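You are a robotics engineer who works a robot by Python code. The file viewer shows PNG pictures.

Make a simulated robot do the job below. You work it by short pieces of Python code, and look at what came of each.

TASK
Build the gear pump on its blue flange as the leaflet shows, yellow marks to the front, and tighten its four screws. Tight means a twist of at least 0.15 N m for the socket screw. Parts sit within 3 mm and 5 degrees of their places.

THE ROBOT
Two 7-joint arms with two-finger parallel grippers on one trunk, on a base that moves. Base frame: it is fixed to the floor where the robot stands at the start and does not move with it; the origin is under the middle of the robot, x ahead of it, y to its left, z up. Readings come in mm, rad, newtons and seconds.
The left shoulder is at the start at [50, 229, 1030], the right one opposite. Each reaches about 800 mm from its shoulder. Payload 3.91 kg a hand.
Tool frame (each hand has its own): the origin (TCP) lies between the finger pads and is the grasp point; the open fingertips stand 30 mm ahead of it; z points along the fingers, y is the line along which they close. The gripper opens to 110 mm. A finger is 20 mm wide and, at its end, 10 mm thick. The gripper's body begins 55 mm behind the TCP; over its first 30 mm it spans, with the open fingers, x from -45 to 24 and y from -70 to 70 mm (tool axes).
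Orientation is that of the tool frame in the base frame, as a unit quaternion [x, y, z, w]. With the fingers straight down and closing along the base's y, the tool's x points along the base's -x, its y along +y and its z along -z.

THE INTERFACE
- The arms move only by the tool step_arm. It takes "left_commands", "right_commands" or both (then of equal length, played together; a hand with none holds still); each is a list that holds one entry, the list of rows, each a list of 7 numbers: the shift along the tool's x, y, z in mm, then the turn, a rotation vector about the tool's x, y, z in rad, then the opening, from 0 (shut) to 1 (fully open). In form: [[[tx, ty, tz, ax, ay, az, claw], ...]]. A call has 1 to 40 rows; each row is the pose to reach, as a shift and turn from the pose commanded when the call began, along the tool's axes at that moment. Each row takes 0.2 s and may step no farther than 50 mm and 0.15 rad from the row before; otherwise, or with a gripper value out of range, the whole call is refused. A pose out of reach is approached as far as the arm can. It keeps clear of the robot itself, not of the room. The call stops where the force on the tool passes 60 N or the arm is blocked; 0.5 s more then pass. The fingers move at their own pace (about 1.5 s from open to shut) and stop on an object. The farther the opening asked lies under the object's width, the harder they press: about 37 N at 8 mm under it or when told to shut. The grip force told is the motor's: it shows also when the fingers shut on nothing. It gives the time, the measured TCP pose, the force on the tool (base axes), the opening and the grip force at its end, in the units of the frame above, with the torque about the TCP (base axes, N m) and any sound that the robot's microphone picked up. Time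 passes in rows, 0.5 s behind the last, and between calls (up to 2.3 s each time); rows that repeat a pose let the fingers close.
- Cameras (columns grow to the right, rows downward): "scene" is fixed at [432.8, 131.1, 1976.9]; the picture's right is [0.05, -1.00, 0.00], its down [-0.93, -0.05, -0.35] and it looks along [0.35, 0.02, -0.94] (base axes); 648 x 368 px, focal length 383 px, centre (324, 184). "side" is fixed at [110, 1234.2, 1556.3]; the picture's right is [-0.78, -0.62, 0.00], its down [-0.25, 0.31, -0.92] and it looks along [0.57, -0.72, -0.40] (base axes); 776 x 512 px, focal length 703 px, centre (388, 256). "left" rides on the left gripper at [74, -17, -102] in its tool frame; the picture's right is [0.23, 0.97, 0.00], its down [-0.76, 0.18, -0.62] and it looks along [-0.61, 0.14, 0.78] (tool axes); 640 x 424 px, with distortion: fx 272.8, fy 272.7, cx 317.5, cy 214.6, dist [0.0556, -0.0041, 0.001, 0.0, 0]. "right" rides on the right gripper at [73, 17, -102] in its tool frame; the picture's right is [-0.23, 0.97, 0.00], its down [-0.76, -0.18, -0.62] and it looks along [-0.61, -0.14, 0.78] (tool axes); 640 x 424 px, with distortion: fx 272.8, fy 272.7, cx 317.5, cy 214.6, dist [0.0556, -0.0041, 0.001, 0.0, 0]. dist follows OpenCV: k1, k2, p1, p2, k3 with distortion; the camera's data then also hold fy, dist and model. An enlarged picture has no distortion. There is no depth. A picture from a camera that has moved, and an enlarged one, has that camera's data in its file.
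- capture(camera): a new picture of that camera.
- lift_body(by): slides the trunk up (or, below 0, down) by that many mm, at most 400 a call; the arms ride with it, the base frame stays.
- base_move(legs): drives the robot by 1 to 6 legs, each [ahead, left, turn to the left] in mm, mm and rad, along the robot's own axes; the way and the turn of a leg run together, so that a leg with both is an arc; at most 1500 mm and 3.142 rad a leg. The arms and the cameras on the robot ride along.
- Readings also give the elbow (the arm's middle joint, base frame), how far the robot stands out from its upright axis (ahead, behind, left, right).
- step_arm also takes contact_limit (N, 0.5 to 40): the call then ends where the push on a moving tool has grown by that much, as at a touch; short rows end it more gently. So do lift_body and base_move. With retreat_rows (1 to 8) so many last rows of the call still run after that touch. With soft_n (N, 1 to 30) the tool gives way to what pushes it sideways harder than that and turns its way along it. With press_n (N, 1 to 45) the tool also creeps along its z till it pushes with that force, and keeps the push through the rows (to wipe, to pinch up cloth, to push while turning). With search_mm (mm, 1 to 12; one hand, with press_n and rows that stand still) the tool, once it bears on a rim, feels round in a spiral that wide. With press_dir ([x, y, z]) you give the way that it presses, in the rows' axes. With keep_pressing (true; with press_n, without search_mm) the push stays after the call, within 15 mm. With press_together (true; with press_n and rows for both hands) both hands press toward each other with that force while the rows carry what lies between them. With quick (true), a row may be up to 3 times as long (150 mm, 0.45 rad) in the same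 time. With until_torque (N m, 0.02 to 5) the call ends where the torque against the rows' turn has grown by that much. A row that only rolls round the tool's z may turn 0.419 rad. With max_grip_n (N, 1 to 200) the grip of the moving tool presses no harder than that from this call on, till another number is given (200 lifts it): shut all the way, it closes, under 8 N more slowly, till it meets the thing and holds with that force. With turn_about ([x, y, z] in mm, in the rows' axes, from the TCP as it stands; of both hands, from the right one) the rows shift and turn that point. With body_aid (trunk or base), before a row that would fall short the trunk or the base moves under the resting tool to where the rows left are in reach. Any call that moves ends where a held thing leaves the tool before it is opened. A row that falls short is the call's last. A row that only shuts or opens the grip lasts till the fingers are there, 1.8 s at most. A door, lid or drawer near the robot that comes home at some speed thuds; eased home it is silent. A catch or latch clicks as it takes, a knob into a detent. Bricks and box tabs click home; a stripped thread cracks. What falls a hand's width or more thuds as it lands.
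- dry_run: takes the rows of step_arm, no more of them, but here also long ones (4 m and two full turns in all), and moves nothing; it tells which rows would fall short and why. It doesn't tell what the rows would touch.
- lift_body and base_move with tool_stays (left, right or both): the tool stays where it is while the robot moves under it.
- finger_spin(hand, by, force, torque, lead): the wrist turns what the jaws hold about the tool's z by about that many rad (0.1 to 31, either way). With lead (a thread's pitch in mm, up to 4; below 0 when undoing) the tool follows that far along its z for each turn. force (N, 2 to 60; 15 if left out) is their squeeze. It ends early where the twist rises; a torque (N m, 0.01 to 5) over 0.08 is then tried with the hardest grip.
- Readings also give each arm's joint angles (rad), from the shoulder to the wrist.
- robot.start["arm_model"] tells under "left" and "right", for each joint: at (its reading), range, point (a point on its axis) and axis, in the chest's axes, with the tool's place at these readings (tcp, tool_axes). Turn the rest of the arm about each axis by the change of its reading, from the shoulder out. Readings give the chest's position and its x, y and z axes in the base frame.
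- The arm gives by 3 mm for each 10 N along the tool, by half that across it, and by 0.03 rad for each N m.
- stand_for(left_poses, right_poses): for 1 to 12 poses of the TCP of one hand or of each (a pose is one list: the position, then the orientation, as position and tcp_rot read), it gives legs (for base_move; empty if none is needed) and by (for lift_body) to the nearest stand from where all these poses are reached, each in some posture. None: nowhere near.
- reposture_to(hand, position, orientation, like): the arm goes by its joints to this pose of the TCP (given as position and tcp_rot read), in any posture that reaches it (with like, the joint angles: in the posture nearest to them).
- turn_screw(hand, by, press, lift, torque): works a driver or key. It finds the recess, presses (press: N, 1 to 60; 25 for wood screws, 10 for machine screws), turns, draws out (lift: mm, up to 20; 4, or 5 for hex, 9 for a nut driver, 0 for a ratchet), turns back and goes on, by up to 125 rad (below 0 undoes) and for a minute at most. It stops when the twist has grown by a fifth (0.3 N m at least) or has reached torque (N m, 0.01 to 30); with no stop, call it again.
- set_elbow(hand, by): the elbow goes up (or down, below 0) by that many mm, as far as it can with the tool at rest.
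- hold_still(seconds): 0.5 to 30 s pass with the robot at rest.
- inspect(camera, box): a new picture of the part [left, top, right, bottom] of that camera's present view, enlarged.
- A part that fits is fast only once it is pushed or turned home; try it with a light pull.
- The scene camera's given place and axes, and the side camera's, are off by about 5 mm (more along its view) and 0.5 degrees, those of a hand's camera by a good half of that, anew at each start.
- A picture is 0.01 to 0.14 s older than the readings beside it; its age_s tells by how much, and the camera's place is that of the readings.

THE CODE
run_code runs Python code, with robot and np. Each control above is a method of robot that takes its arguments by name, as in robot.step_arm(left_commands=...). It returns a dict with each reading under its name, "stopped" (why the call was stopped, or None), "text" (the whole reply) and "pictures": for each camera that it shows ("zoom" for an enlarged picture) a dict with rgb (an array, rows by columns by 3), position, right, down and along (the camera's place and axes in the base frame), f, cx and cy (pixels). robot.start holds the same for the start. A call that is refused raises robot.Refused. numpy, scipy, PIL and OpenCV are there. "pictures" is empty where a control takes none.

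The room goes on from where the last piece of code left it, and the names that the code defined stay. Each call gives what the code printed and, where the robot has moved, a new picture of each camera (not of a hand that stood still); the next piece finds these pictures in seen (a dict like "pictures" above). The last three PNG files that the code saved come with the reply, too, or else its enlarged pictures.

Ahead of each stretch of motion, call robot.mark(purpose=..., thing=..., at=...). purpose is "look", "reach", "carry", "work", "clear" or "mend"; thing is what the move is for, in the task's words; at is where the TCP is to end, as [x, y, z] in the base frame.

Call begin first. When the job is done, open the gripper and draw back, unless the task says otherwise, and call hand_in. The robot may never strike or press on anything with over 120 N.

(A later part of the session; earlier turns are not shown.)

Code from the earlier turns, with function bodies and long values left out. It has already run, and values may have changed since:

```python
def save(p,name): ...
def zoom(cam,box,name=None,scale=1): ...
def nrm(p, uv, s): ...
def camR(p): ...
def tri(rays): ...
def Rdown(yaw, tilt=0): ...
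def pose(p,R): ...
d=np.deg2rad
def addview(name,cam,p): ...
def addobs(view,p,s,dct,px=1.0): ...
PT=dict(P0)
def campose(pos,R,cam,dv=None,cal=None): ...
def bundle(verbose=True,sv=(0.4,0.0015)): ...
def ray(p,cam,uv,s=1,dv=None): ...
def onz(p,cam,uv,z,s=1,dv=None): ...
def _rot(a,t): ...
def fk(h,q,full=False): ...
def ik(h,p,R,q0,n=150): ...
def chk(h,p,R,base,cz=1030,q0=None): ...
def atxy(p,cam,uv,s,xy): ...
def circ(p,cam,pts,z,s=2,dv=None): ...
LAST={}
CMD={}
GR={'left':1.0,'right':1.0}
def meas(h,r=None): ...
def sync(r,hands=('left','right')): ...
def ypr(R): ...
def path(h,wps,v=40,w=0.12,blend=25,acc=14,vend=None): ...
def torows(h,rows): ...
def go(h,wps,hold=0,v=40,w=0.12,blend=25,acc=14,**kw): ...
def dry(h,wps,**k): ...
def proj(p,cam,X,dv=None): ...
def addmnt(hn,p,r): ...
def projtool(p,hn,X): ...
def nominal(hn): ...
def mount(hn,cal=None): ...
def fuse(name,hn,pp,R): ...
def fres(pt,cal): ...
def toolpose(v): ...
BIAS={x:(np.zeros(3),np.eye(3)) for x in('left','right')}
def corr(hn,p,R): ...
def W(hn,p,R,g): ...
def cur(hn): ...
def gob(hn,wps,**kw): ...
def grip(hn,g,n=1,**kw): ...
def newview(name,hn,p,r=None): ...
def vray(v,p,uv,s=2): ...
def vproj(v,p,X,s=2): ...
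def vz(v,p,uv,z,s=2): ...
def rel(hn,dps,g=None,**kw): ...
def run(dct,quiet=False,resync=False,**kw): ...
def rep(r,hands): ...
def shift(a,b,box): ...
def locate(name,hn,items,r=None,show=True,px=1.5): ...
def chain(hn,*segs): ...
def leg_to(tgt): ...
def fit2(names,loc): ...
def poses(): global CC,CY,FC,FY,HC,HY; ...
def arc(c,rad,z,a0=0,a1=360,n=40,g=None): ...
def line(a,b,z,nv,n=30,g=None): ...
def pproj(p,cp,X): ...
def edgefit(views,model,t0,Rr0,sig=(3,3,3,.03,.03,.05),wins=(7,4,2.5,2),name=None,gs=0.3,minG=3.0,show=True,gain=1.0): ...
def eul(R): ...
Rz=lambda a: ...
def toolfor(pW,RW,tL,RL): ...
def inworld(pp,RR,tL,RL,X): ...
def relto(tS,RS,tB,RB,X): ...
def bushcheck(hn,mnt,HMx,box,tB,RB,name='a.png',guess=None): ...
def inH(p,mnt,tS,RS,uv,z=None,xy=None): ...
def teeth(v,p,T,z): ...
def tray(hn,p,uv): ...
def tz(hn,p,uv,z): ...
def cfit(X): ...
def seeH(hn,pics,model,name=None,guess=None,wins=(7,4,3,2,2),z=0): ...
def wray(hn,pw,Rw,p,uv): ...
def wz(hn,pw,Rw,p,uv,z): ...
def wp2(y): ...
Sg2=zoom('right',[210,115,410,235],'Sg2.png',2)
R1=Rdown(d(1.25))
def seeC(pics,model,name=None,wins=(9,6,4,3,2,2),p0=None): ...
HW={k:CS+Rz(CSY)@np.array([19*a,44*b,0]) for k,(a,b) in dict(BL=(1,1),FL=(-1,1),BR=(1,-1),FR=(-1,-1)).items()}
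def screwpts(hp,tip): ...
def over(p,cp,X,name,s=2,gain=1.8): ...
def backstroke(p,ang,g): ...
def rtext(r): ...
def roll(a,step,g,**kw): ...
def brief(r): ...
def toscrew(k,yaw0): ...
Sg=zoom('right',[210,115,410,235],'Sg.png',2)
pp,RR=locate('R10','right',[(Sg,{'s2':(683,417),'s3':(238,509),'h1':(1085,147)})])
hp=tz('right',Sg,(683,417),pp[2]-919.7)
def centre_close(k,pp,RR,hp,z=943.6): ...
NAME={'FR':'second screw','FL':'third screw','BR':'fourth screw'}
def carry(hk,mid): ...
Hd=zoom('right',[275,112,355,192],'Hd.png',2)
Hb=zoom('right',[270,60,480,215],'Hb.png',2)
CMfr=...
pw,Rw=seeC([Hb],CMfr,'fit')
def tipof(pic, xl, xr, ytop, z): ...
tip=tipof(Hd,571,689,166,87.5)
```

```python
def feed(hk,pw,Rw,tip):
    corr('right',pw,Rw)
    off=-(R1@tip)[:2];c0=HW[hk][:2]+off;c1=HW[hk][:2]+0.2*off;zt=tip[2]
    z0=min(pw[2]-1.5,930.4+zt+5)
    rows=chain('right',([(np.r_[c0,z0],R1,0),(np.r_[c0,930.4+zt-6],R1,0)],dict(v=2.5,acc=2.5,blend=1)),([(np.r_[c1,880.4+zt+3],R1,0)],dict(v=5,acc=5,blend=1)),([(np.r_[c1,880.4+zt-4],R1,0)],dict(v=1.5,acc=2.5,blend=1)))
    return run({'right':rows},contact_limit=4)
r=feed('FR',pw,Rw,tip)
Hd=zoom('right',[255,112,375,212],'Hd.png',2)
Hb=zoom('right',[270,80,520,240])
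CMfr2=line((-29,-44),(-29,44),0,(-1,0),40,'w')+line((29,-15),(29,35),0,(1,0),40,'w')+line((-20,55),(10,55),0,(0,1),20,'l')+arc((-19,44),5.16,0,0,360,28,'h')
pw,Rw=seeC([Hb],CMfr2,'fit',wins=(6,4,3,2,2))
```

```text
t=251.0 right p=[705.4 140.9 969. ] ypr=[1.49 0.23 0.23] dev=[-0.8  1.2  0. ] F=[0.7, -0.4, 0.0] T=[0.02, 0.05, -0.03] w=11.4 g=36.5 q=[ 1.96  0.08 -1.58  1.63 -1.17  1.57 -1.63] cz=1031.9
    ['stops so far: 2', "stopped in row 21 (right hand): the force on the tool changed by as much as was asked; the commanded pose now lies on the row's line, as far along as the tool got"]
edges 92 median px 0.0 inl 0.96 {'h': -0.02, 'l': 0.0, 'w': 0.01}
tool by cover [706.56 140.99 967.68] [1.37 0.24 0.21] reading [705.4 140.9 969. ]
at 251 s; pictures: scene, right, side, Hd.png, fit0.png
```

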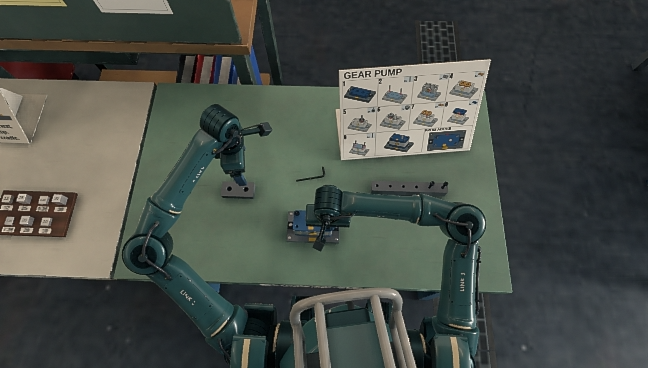

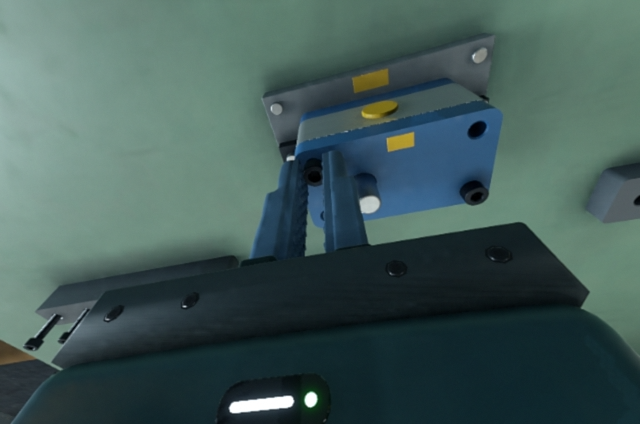

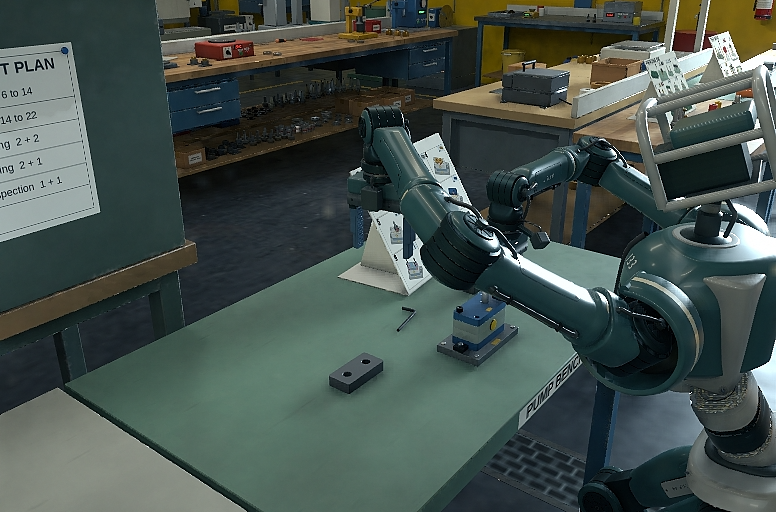

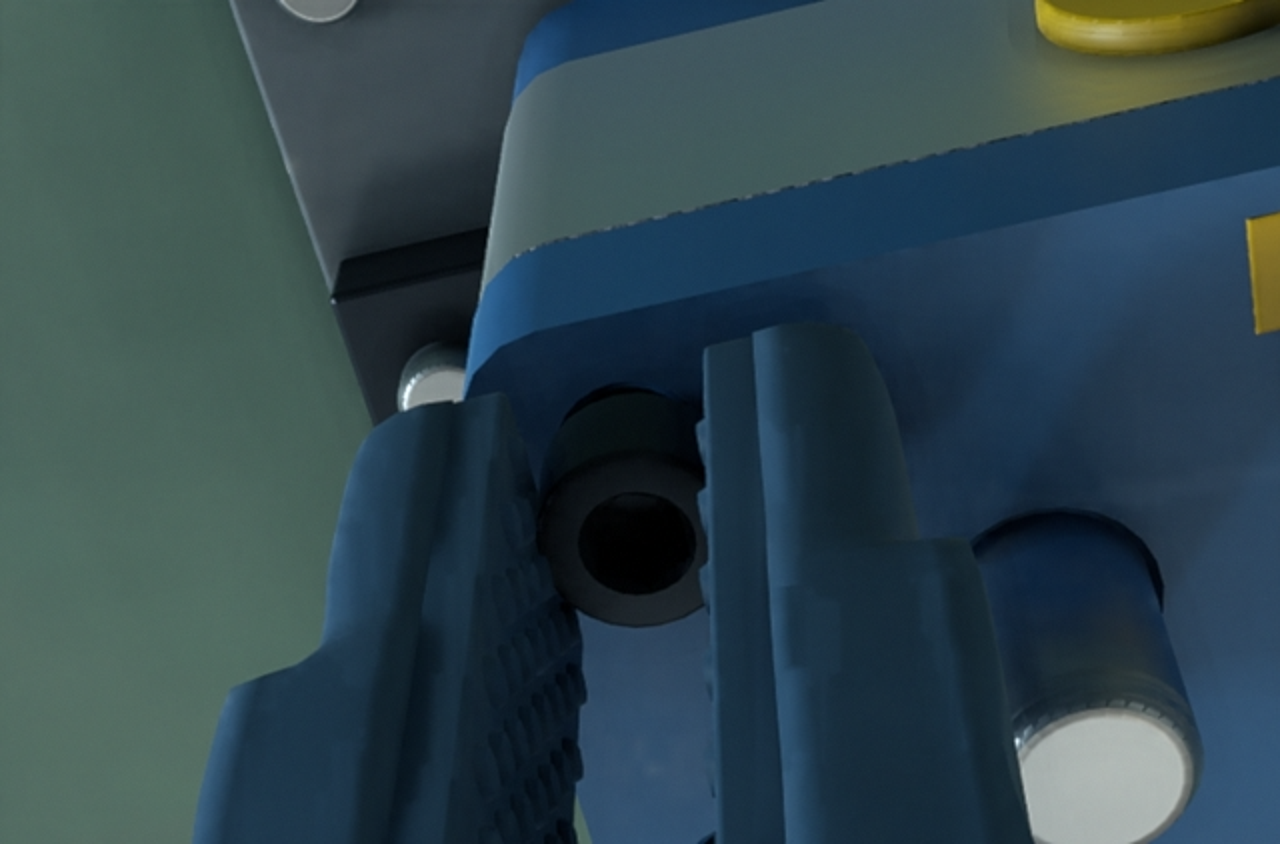

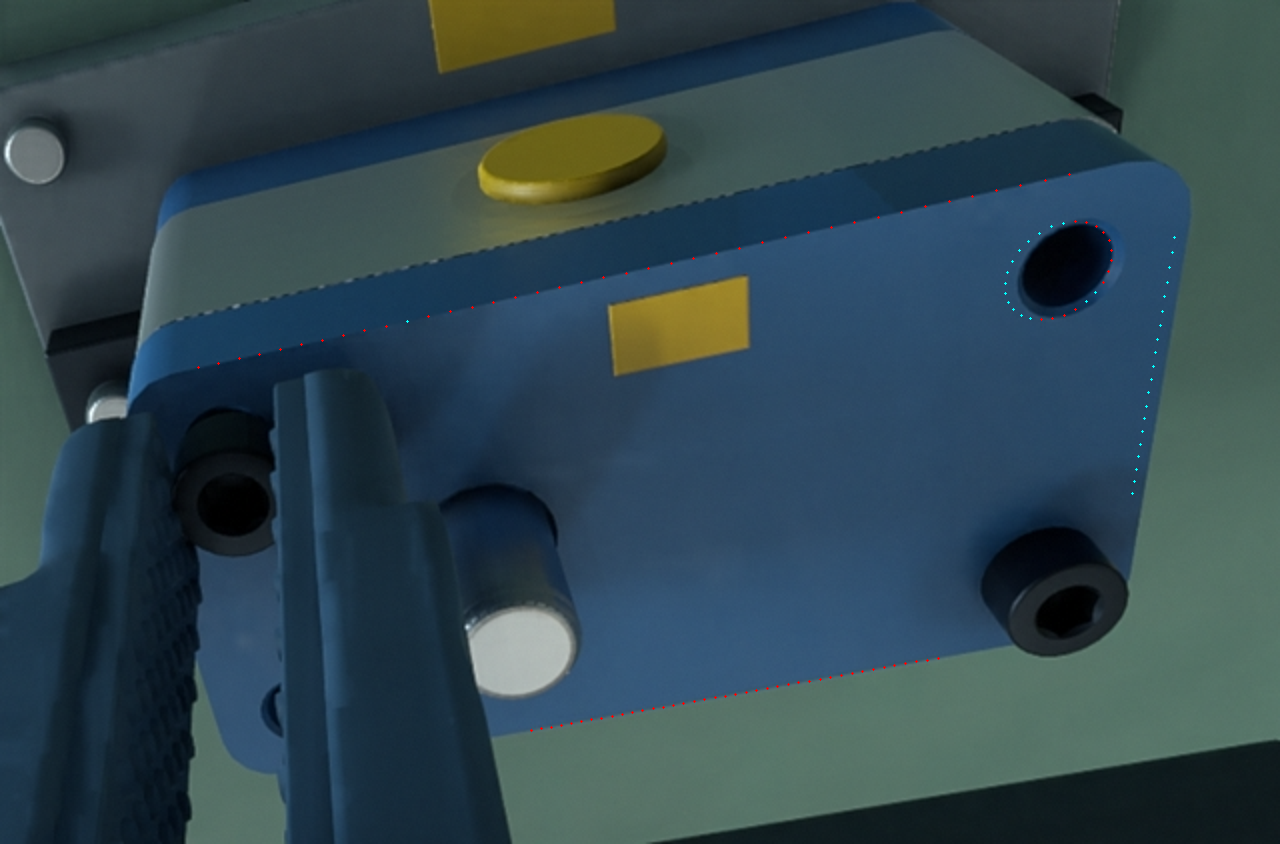

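```python
pw,Rw=seeC([Hb],CMfr2,None,wins=(12,8,4,3,2,2),p0=np.array([706.5,139.5,967.7]))
robot.mark(purpose='work',thing='second screw',at=[706.2,139.5,963.5])
r=robot.finger_spin(hand='right',by=31,lead=1.25,torque=0.07)
LAST['r']=r;rtext(r)
Hd=zoom('right',[255,112,375,212],'Hd.png',2)
```

```text
edges 125 median px 0.03 inl 0.99 {'h': -0.03, 'l': -0.01, 'w': 0.03}
tool by cover [706.54 139.66 967.73] [1.39 0.22 0.22] reading [705.4 140.9 969. ]
t: 315.8
right_position: [705.7, 139.8, 960.9]
right_tcp_rot: [-0.569, 0.822, 0.004, 0.0]
right_wrist_force: [-0.1, -0.4, 0.0]
right_mean force: [0.11, -0.02, -0.03]
right_ft_torque: [0.01, -0.03, 0.04]
right_gripper_width: 20.1
right_finger_force: 0.1
right_joint angles: [2.55, -0.127, -2.217, 1.642, -0.443, 1.07, 3.011]
right_elbow: [572.9, -96.8, 1281.4]
stops so far: 2
fingers rolled: 23.911
strokes: 8
at 316 s; pictures: scene, right, side, Hd.png
```

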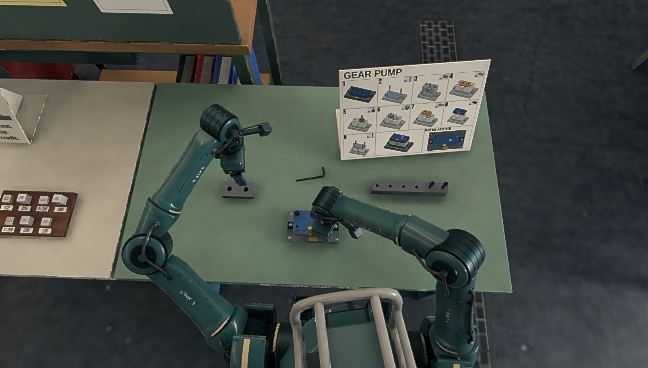

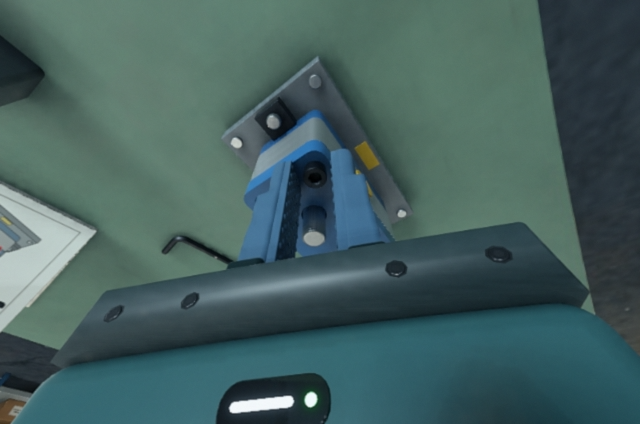

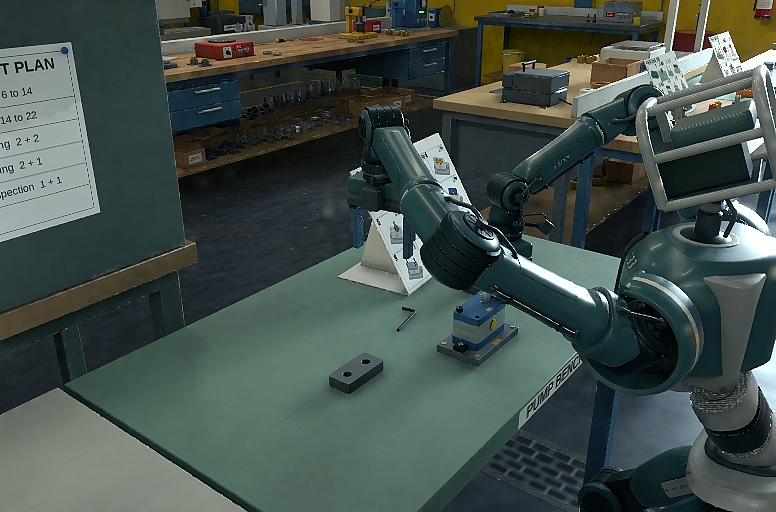

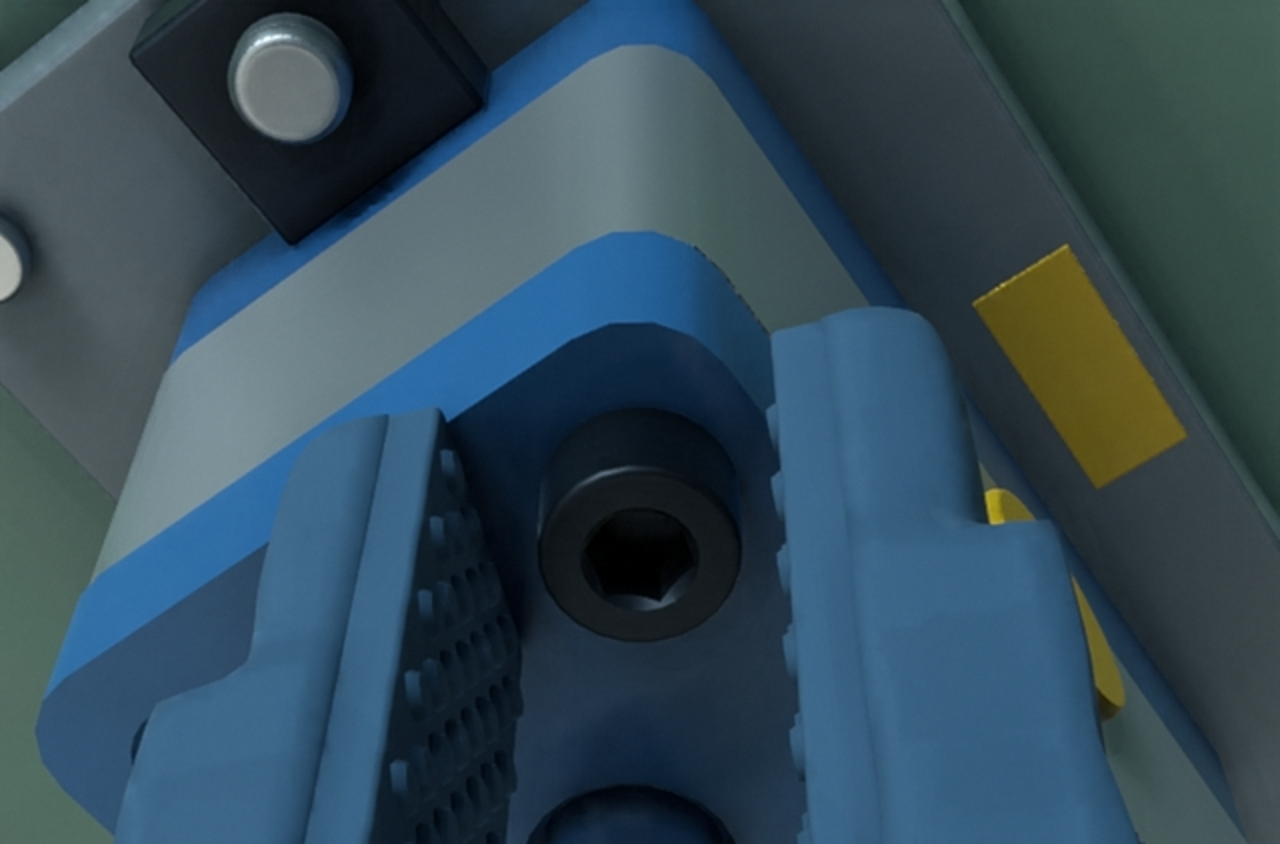

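```python
sync(LAST['r'],('right',)); BIAS['right']=(np.zeros(3),np.eye(3)); GR['right']=20.1/110
y0=ypr(CMD['right'][1])[0]-360;print(y0,tz('right',Hd,(640,553),23.5))
def toscrew(k,yaw0):
    p0=CMD['right'][0].copy();t=np.r_[PT[k][:2]+[-0.5,0.8],943.4];g=0.22
    Y=lambda u:Rdown(d(yaw0+(1.25-yaw0)*u))
    a=np.r_[p0[:2],1005.];b=np.r_[t[:2],985.]
    robot.mark(purpose='clear',thing='seated screw',at=a.tolist())
    rows=chain('right',([(np.r_[p0[:2],992.],Y(0.0),GR['right']),(a+(b-a)*0.15+[0,0,5],Y(0.22),g),(a+(b-a)*0.45+[0,0,12],Y(0.52),g),(a+(b-a)*0.78+[0,0,10],Y(0.82),g),(b,Y(1),g),(t,Y(1),g)],dict(v=40,w=0.148,acc=14,blend=18)))
    print(len(rows));print(robot.dry_run(right_commands=[torows('right',rows[:40])])['text'])
    robot.mark(purpose='reach',thing={'s2':'second screw','s3':'third screw','s4':'fourth screw'}[k],at=t.tolist())
    return run({'right':rows})
r=toscrew('s3',y0)
Sg=zoom('right',[210,115,410,235],'Sg.png',2)
```

```text
-290.61780084845776 [ 0.155  0.119 23.5  ]
39
right hand would fall short: row 24, 25, 26, 27, 28, 29, 30, 31, 32, 33, 34, 35, 36, 37, 38, 39 (row 24: joint 3, 7 at its end (1 is at the shoulder); short by 4.0 mm and 2.531 rad; another posture of the arm reaches the last pose; with body_aid the robot looks for a place from which the rows are in reach)
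t=323.9 right p=[ 862.6 -160.3  945.4] ypr=[ 1.49  0.   -0.23] dev=[2.3 1.3 2. ] F=[0.2, -0.1, -0.1] T=[-0.07, 0.01, 0.0] w=23.9 g=0.0 q=[ 1.86  0.72 -1.67  1.45 -1.37  1.69 -2.44] cz=1029.9
    ['stops so far: 2']
at 324 s; pictures: scene, right, side, Sg.png
```

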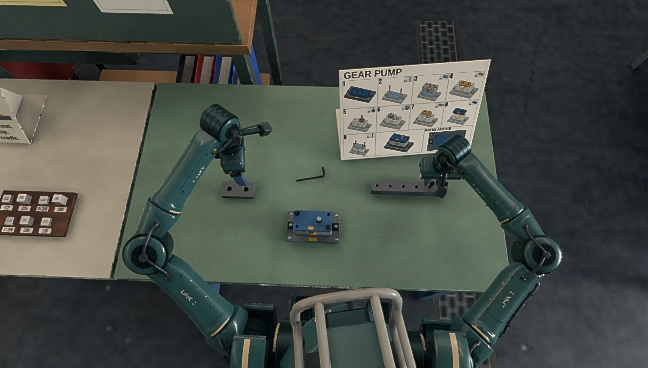

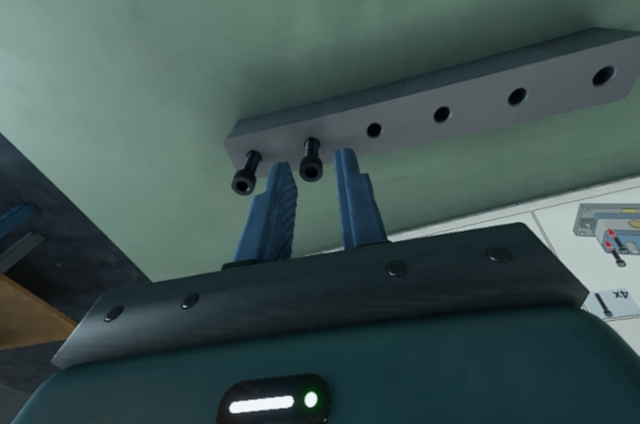

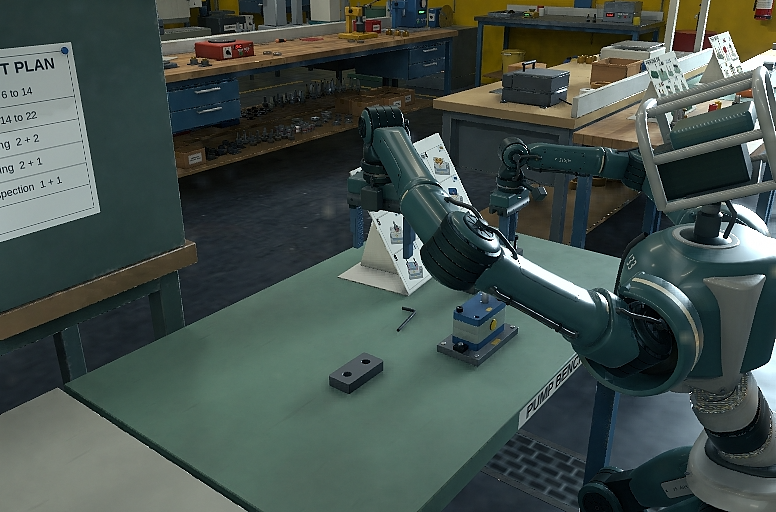

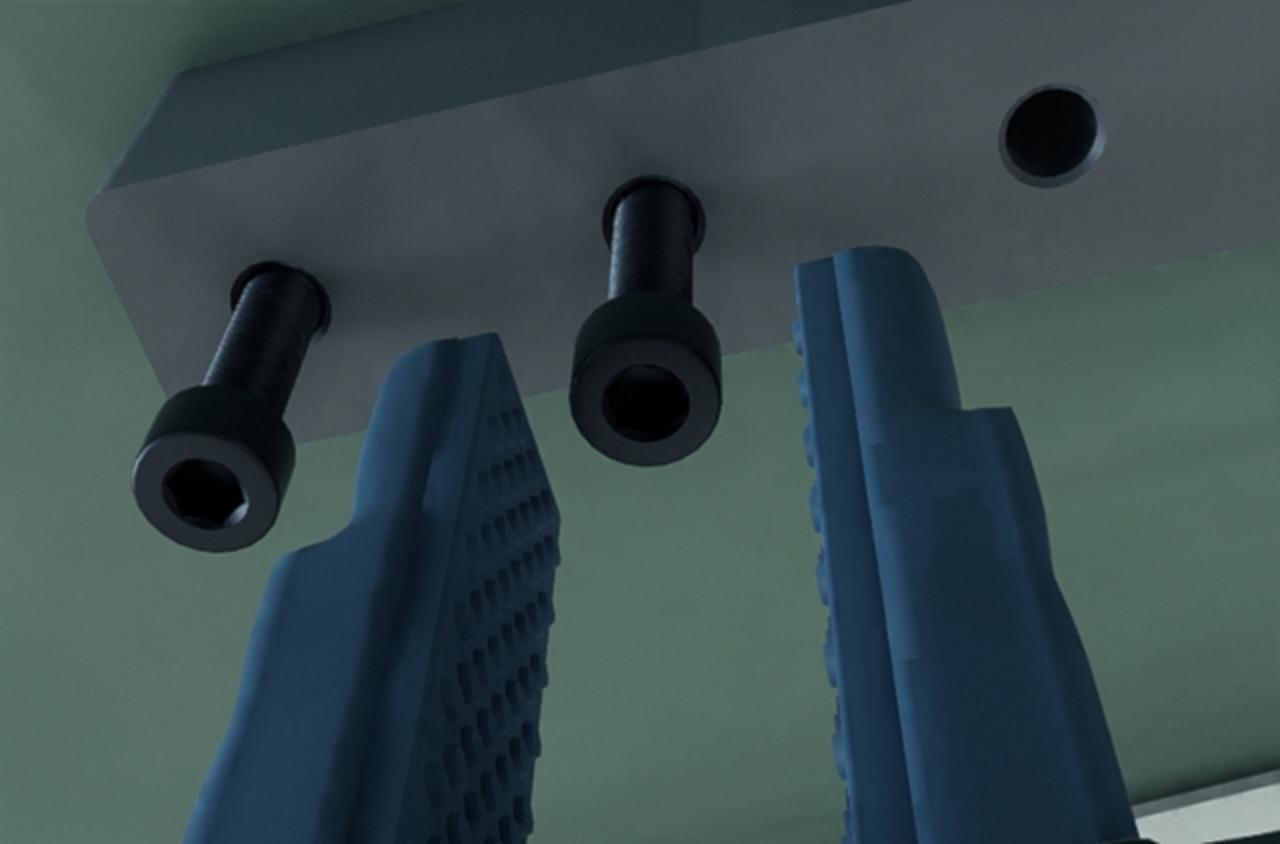

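```python
pp,RR=locate('R11','right',[(Sg,{'s3':(646,402),'s4':(206,492),'h2':(1052,135)})])
hp=tz('right',Sg,(646,402),pp[2]-919.7); print(hp,pp+RR@hp)
r=centre_close('s3',pp,RR,hp,z=943.7)
Sg3=zoom('right',[210,115,410,235],'Sg3.png',2)
```

```text
R11 tool [ 862.92 -160.74  946.34] [ 1.42 -0.1  -0.24] dv [0.58 0.21 0.04] [-0.02 -0.01 -0.  ] res px {'s3': [0.9, -0.2], 's4': [-0.2, 0.2], 'h2': [-0.6, 0.3]}
[ 2.221 -1.593 26.639] [ 860.783 -162.498  919.703]
shift [-2.13 -1.76 -2.64]
t=325.2 right p=[ 859.3 -162.9  943.2] ypr=[ 1.49  0.   -0.34] dev=[-1.5 -0.4 -0.5] F=[-0.4, -0.1, -0.1] T=[0.03, -0.01, 0.02] w=11.3 g=37.2 q=[ 1.85  0.73 -1.67  1.47 -1.38  1.68 -2.44] cz=1029.9
    ['stops so far: 2']
at 325 s; pictures: scene, right, side, Sg3.png
```

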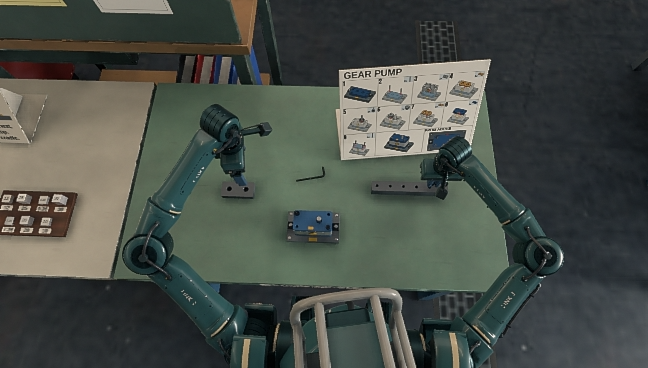

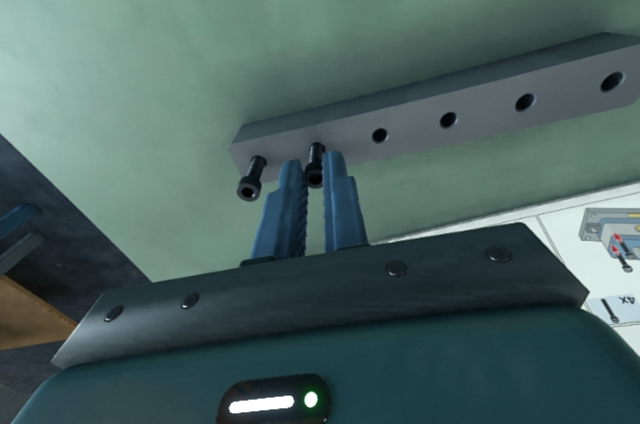

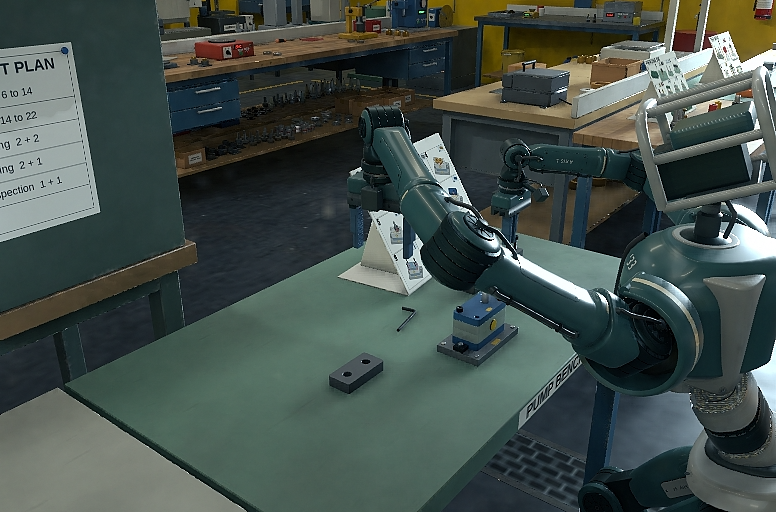

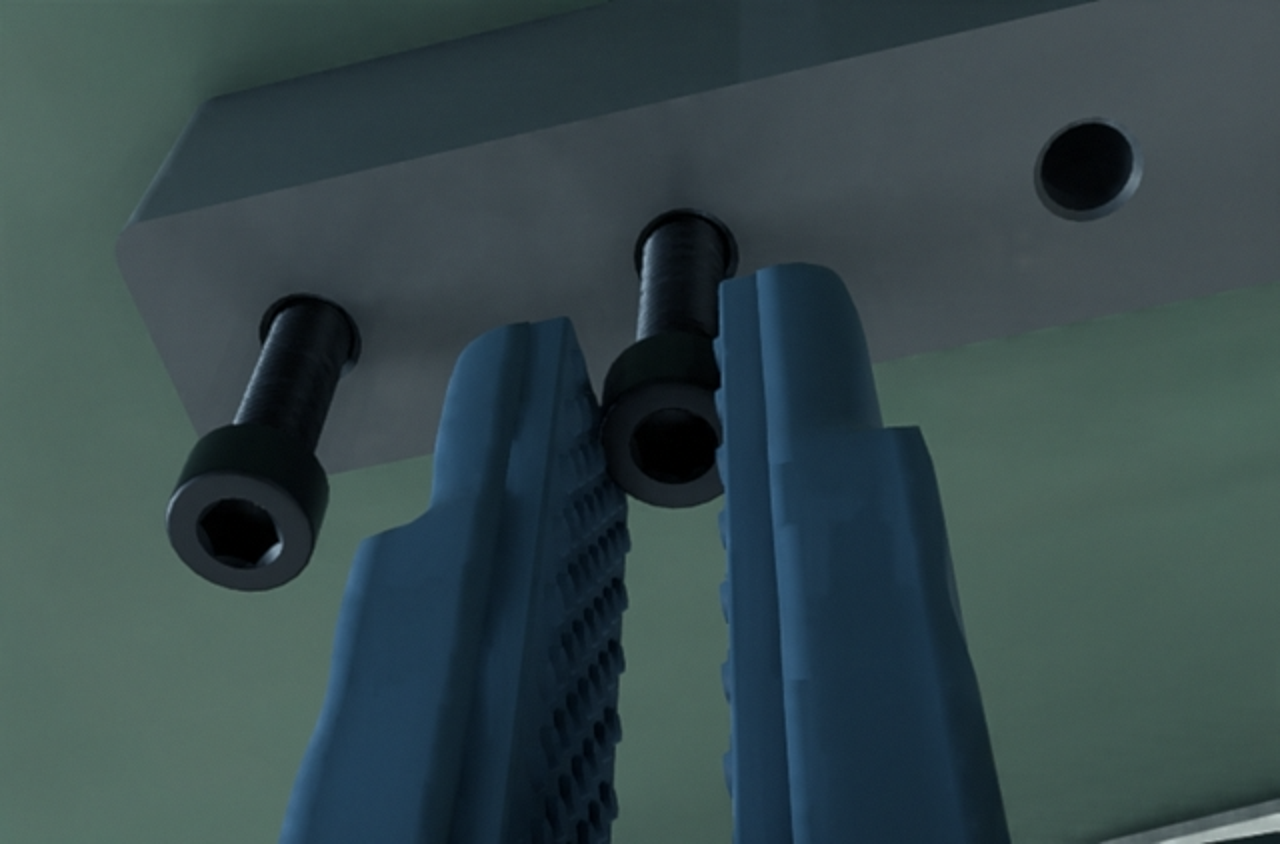

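```python
print(locate('R12','right',[(Sg3,{'s4':(240,532),'h2':(1088,169)})])[0])
r=carry('FL',[np.array([790,0,1050.]),np.array([714,205,1060.])])
Hd=zoom('right',[275,112,355,192],'Hd.png',2)
Hb=zoom('right',[160,75,360,215],'Hb.png',2)
Sb=zoom('side',[445,283,515,329],'Sb.png',1.6)
```

```text
R12 tool [ 860.11 -163.45  943.36] [ 1.39 -0.05 -0.31] dv [ 0.41 -0.5  -0.04] [-0.01 -0.01 -0.01] res px {'s4': [0.1, -0.1], 'h2': [-0.4, 0.4]}
[ 860.113 -163.446  943.359]
[[858.0, -163.0, 950.0], [858.0, -163.0, 970.0], [857.0, -160.0, 996.0], [845.0, -131.0, 1010.0], [830.0, -97.0, 1021.0], [816.0, -63.0, 1031.0], [802.0, -28.0, 1041.0], [788.0, 6.0, 1050.0], [774.0, 42.0, 1052.0], [761.0, 78.0, 1054.0], [748.0, 114.0, 1056.0], [734.0, 150.0, 1057.0], [723.0, 182.0, 1059.0], [714.0, 205.0, 1055.0], [708.0, 219.0, 1043.0], [705.0, 225.0, 1032.0], [704.0, 227.0, 1026.0]]
t=328.9 right p=[ 704.6  228.  1026.5] ypr=[ 1.49  0.   -0.34] dev=[0.2 0.6 0.5] F=[-0.1, 0.0, -0.1] T=[0.0, 0.01, 0.02] w=11.3 g=36.8 q=[ 2.08 -0.23 -1.53  1.2  -1.08  1.68 -1.71] cz=1031.4
    ['stops so far: 2']
at 329 s; pictures: scene, right, side, Hd.png, Hb.png, Sb.png
```

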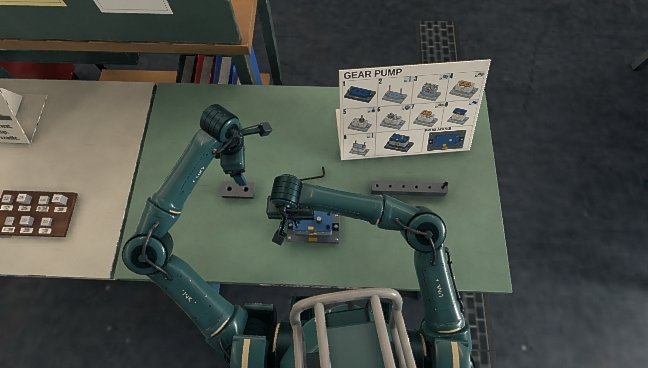

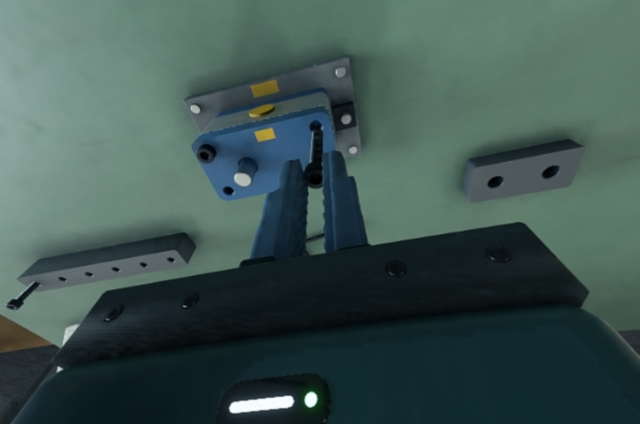

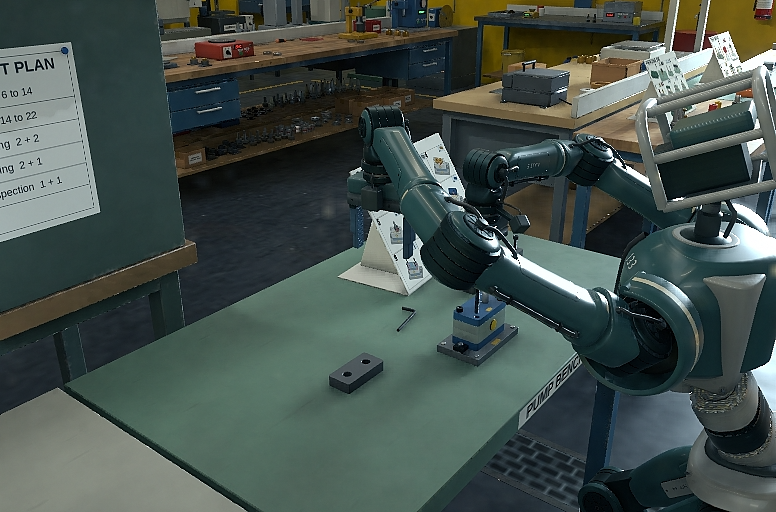

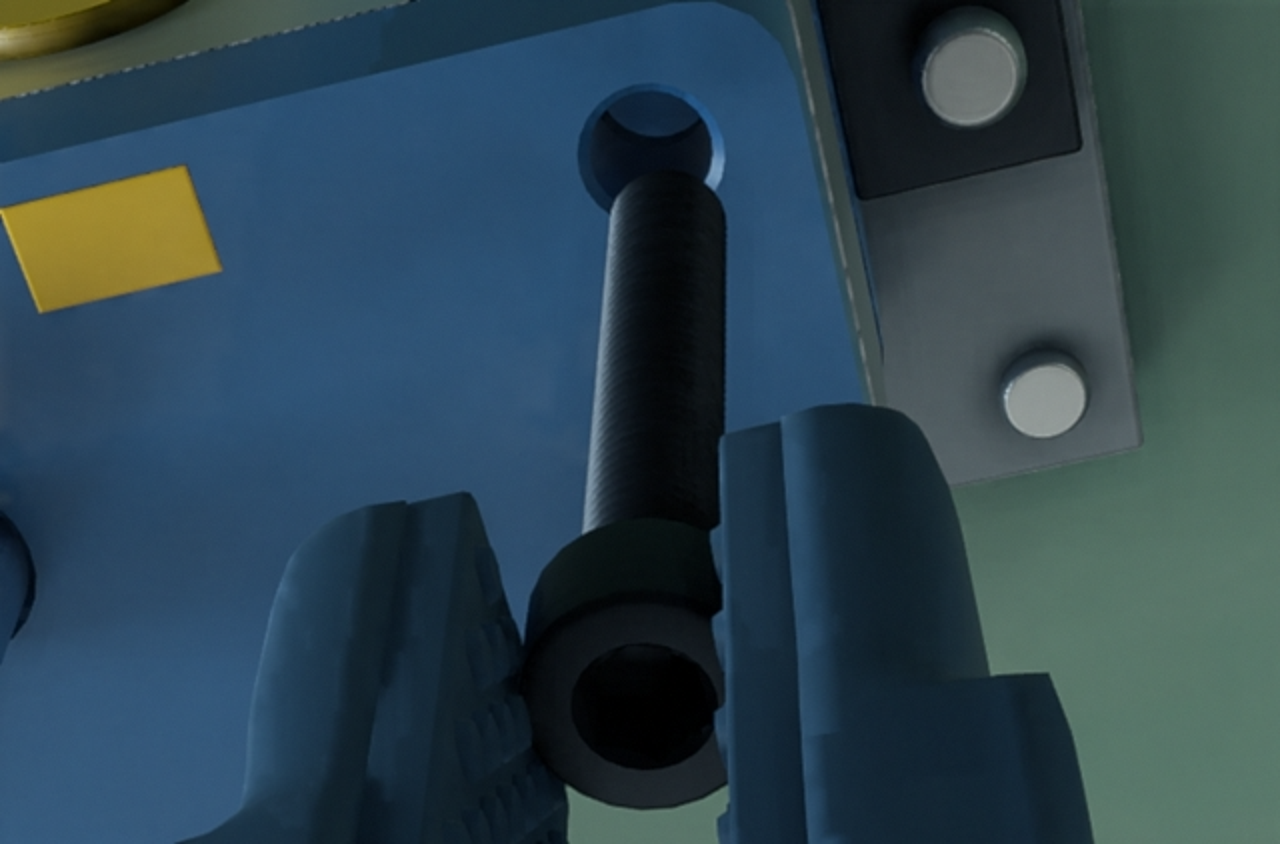

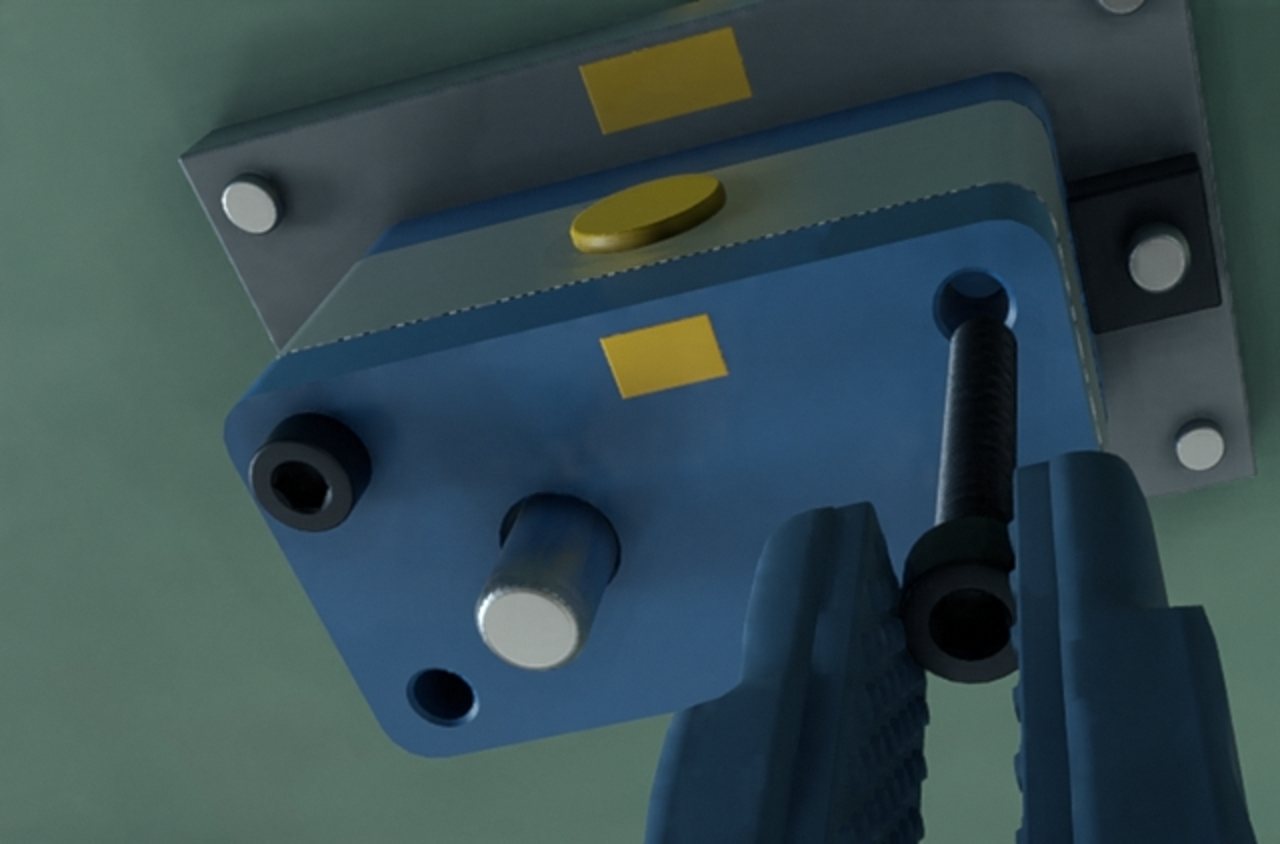

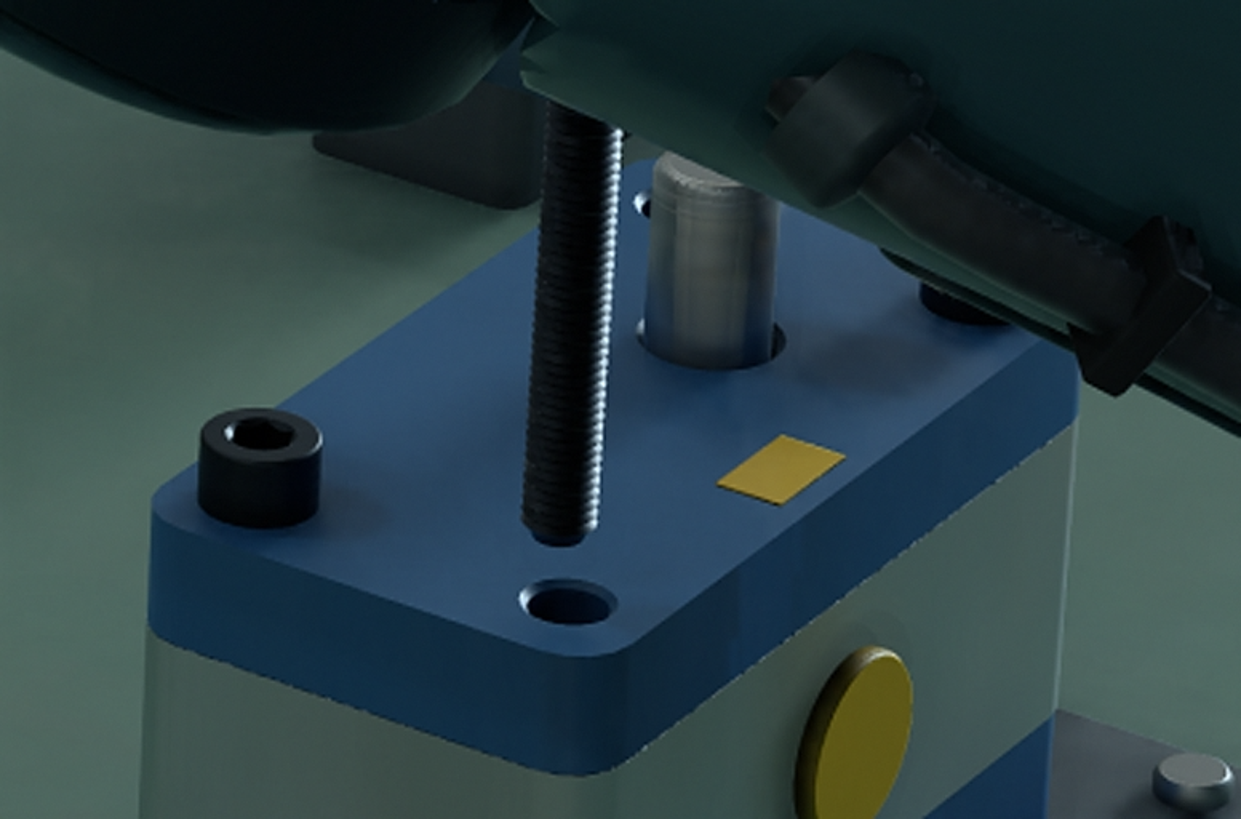

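```python
CMfl=line((-29,-44),(-29,44),0,(-1,0),40,'w')+line((29,-44),(29,-3),0,(1,0),30,'w')+line((-8,-55),(20,-55),0,(0,-1),22,'l')+line((-20,55),(0,55),0,(0,1),14,'l')+arc((19,-44),5.16,0,0,360,28,'h')+arc((-19,44),5.16,0,100,290,16,'h')
pw,Rw=seeC([Hb],CMfl,'fit',wins=(12,8,4,3,2,2))
tip=tipof(Hd,609,726,171,87.0);tw=pw+Rw@tip;print(tip,tw,HW['FL'])
print('FR head top z', [ (z,wz('right',pw,Rw,Hb,(301,487),z).round(2)) for z in (938.4,939)], HW['FR'])
if np.linalg.norm(tw[:2]-HW['FL'][:2])<2.5:
    r=feed('FL',pw,Rw,tip)
    Hd=zoom('right',[255,112,375,212],'Hd.png',2)
```

```text
edges 138 median px 0.02 inl 0.92 {'h': -0.06, 'l': 0.02, 'w': -0.03}
tool by cover [ 704.7   227.79 1026.75] [ 1.28 -0.1  -0.33] reading [ 704.6  228.  1026.5]
[-0.661  1.192 87.   ] [705.496 228.506 939.747] [704.405 227.433 930.403]
FR head top z [(938.4, array([706.21, 139.94, 938.4 ])), (939, array([705.97, 140.27, 939.  ]))] [706.217 139.451 930.403]
t=333.1 right p=[704.1 228.6 968.8] ypr=[ 1.49 -0.12  0.57] dev=[-0.2  1.4  0. ] F=[0.5, 3.9, -1.2] T=[0.11, 0.02, 0.0] w=11.3 g=37.0 q=[ 1.99 -0.2  -1.6   1.32 -1.15  1.56 -1.66] cz=1031.5
    ['stops so far: 2', "stopped in row 19 (right hand): the force on the tool changed by as much as was asked; the commanded pose now lies on the row's line, as far along as the tool got"]
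at 333 s; pictures: scene, right, side, fit0.png, Hd.png
```

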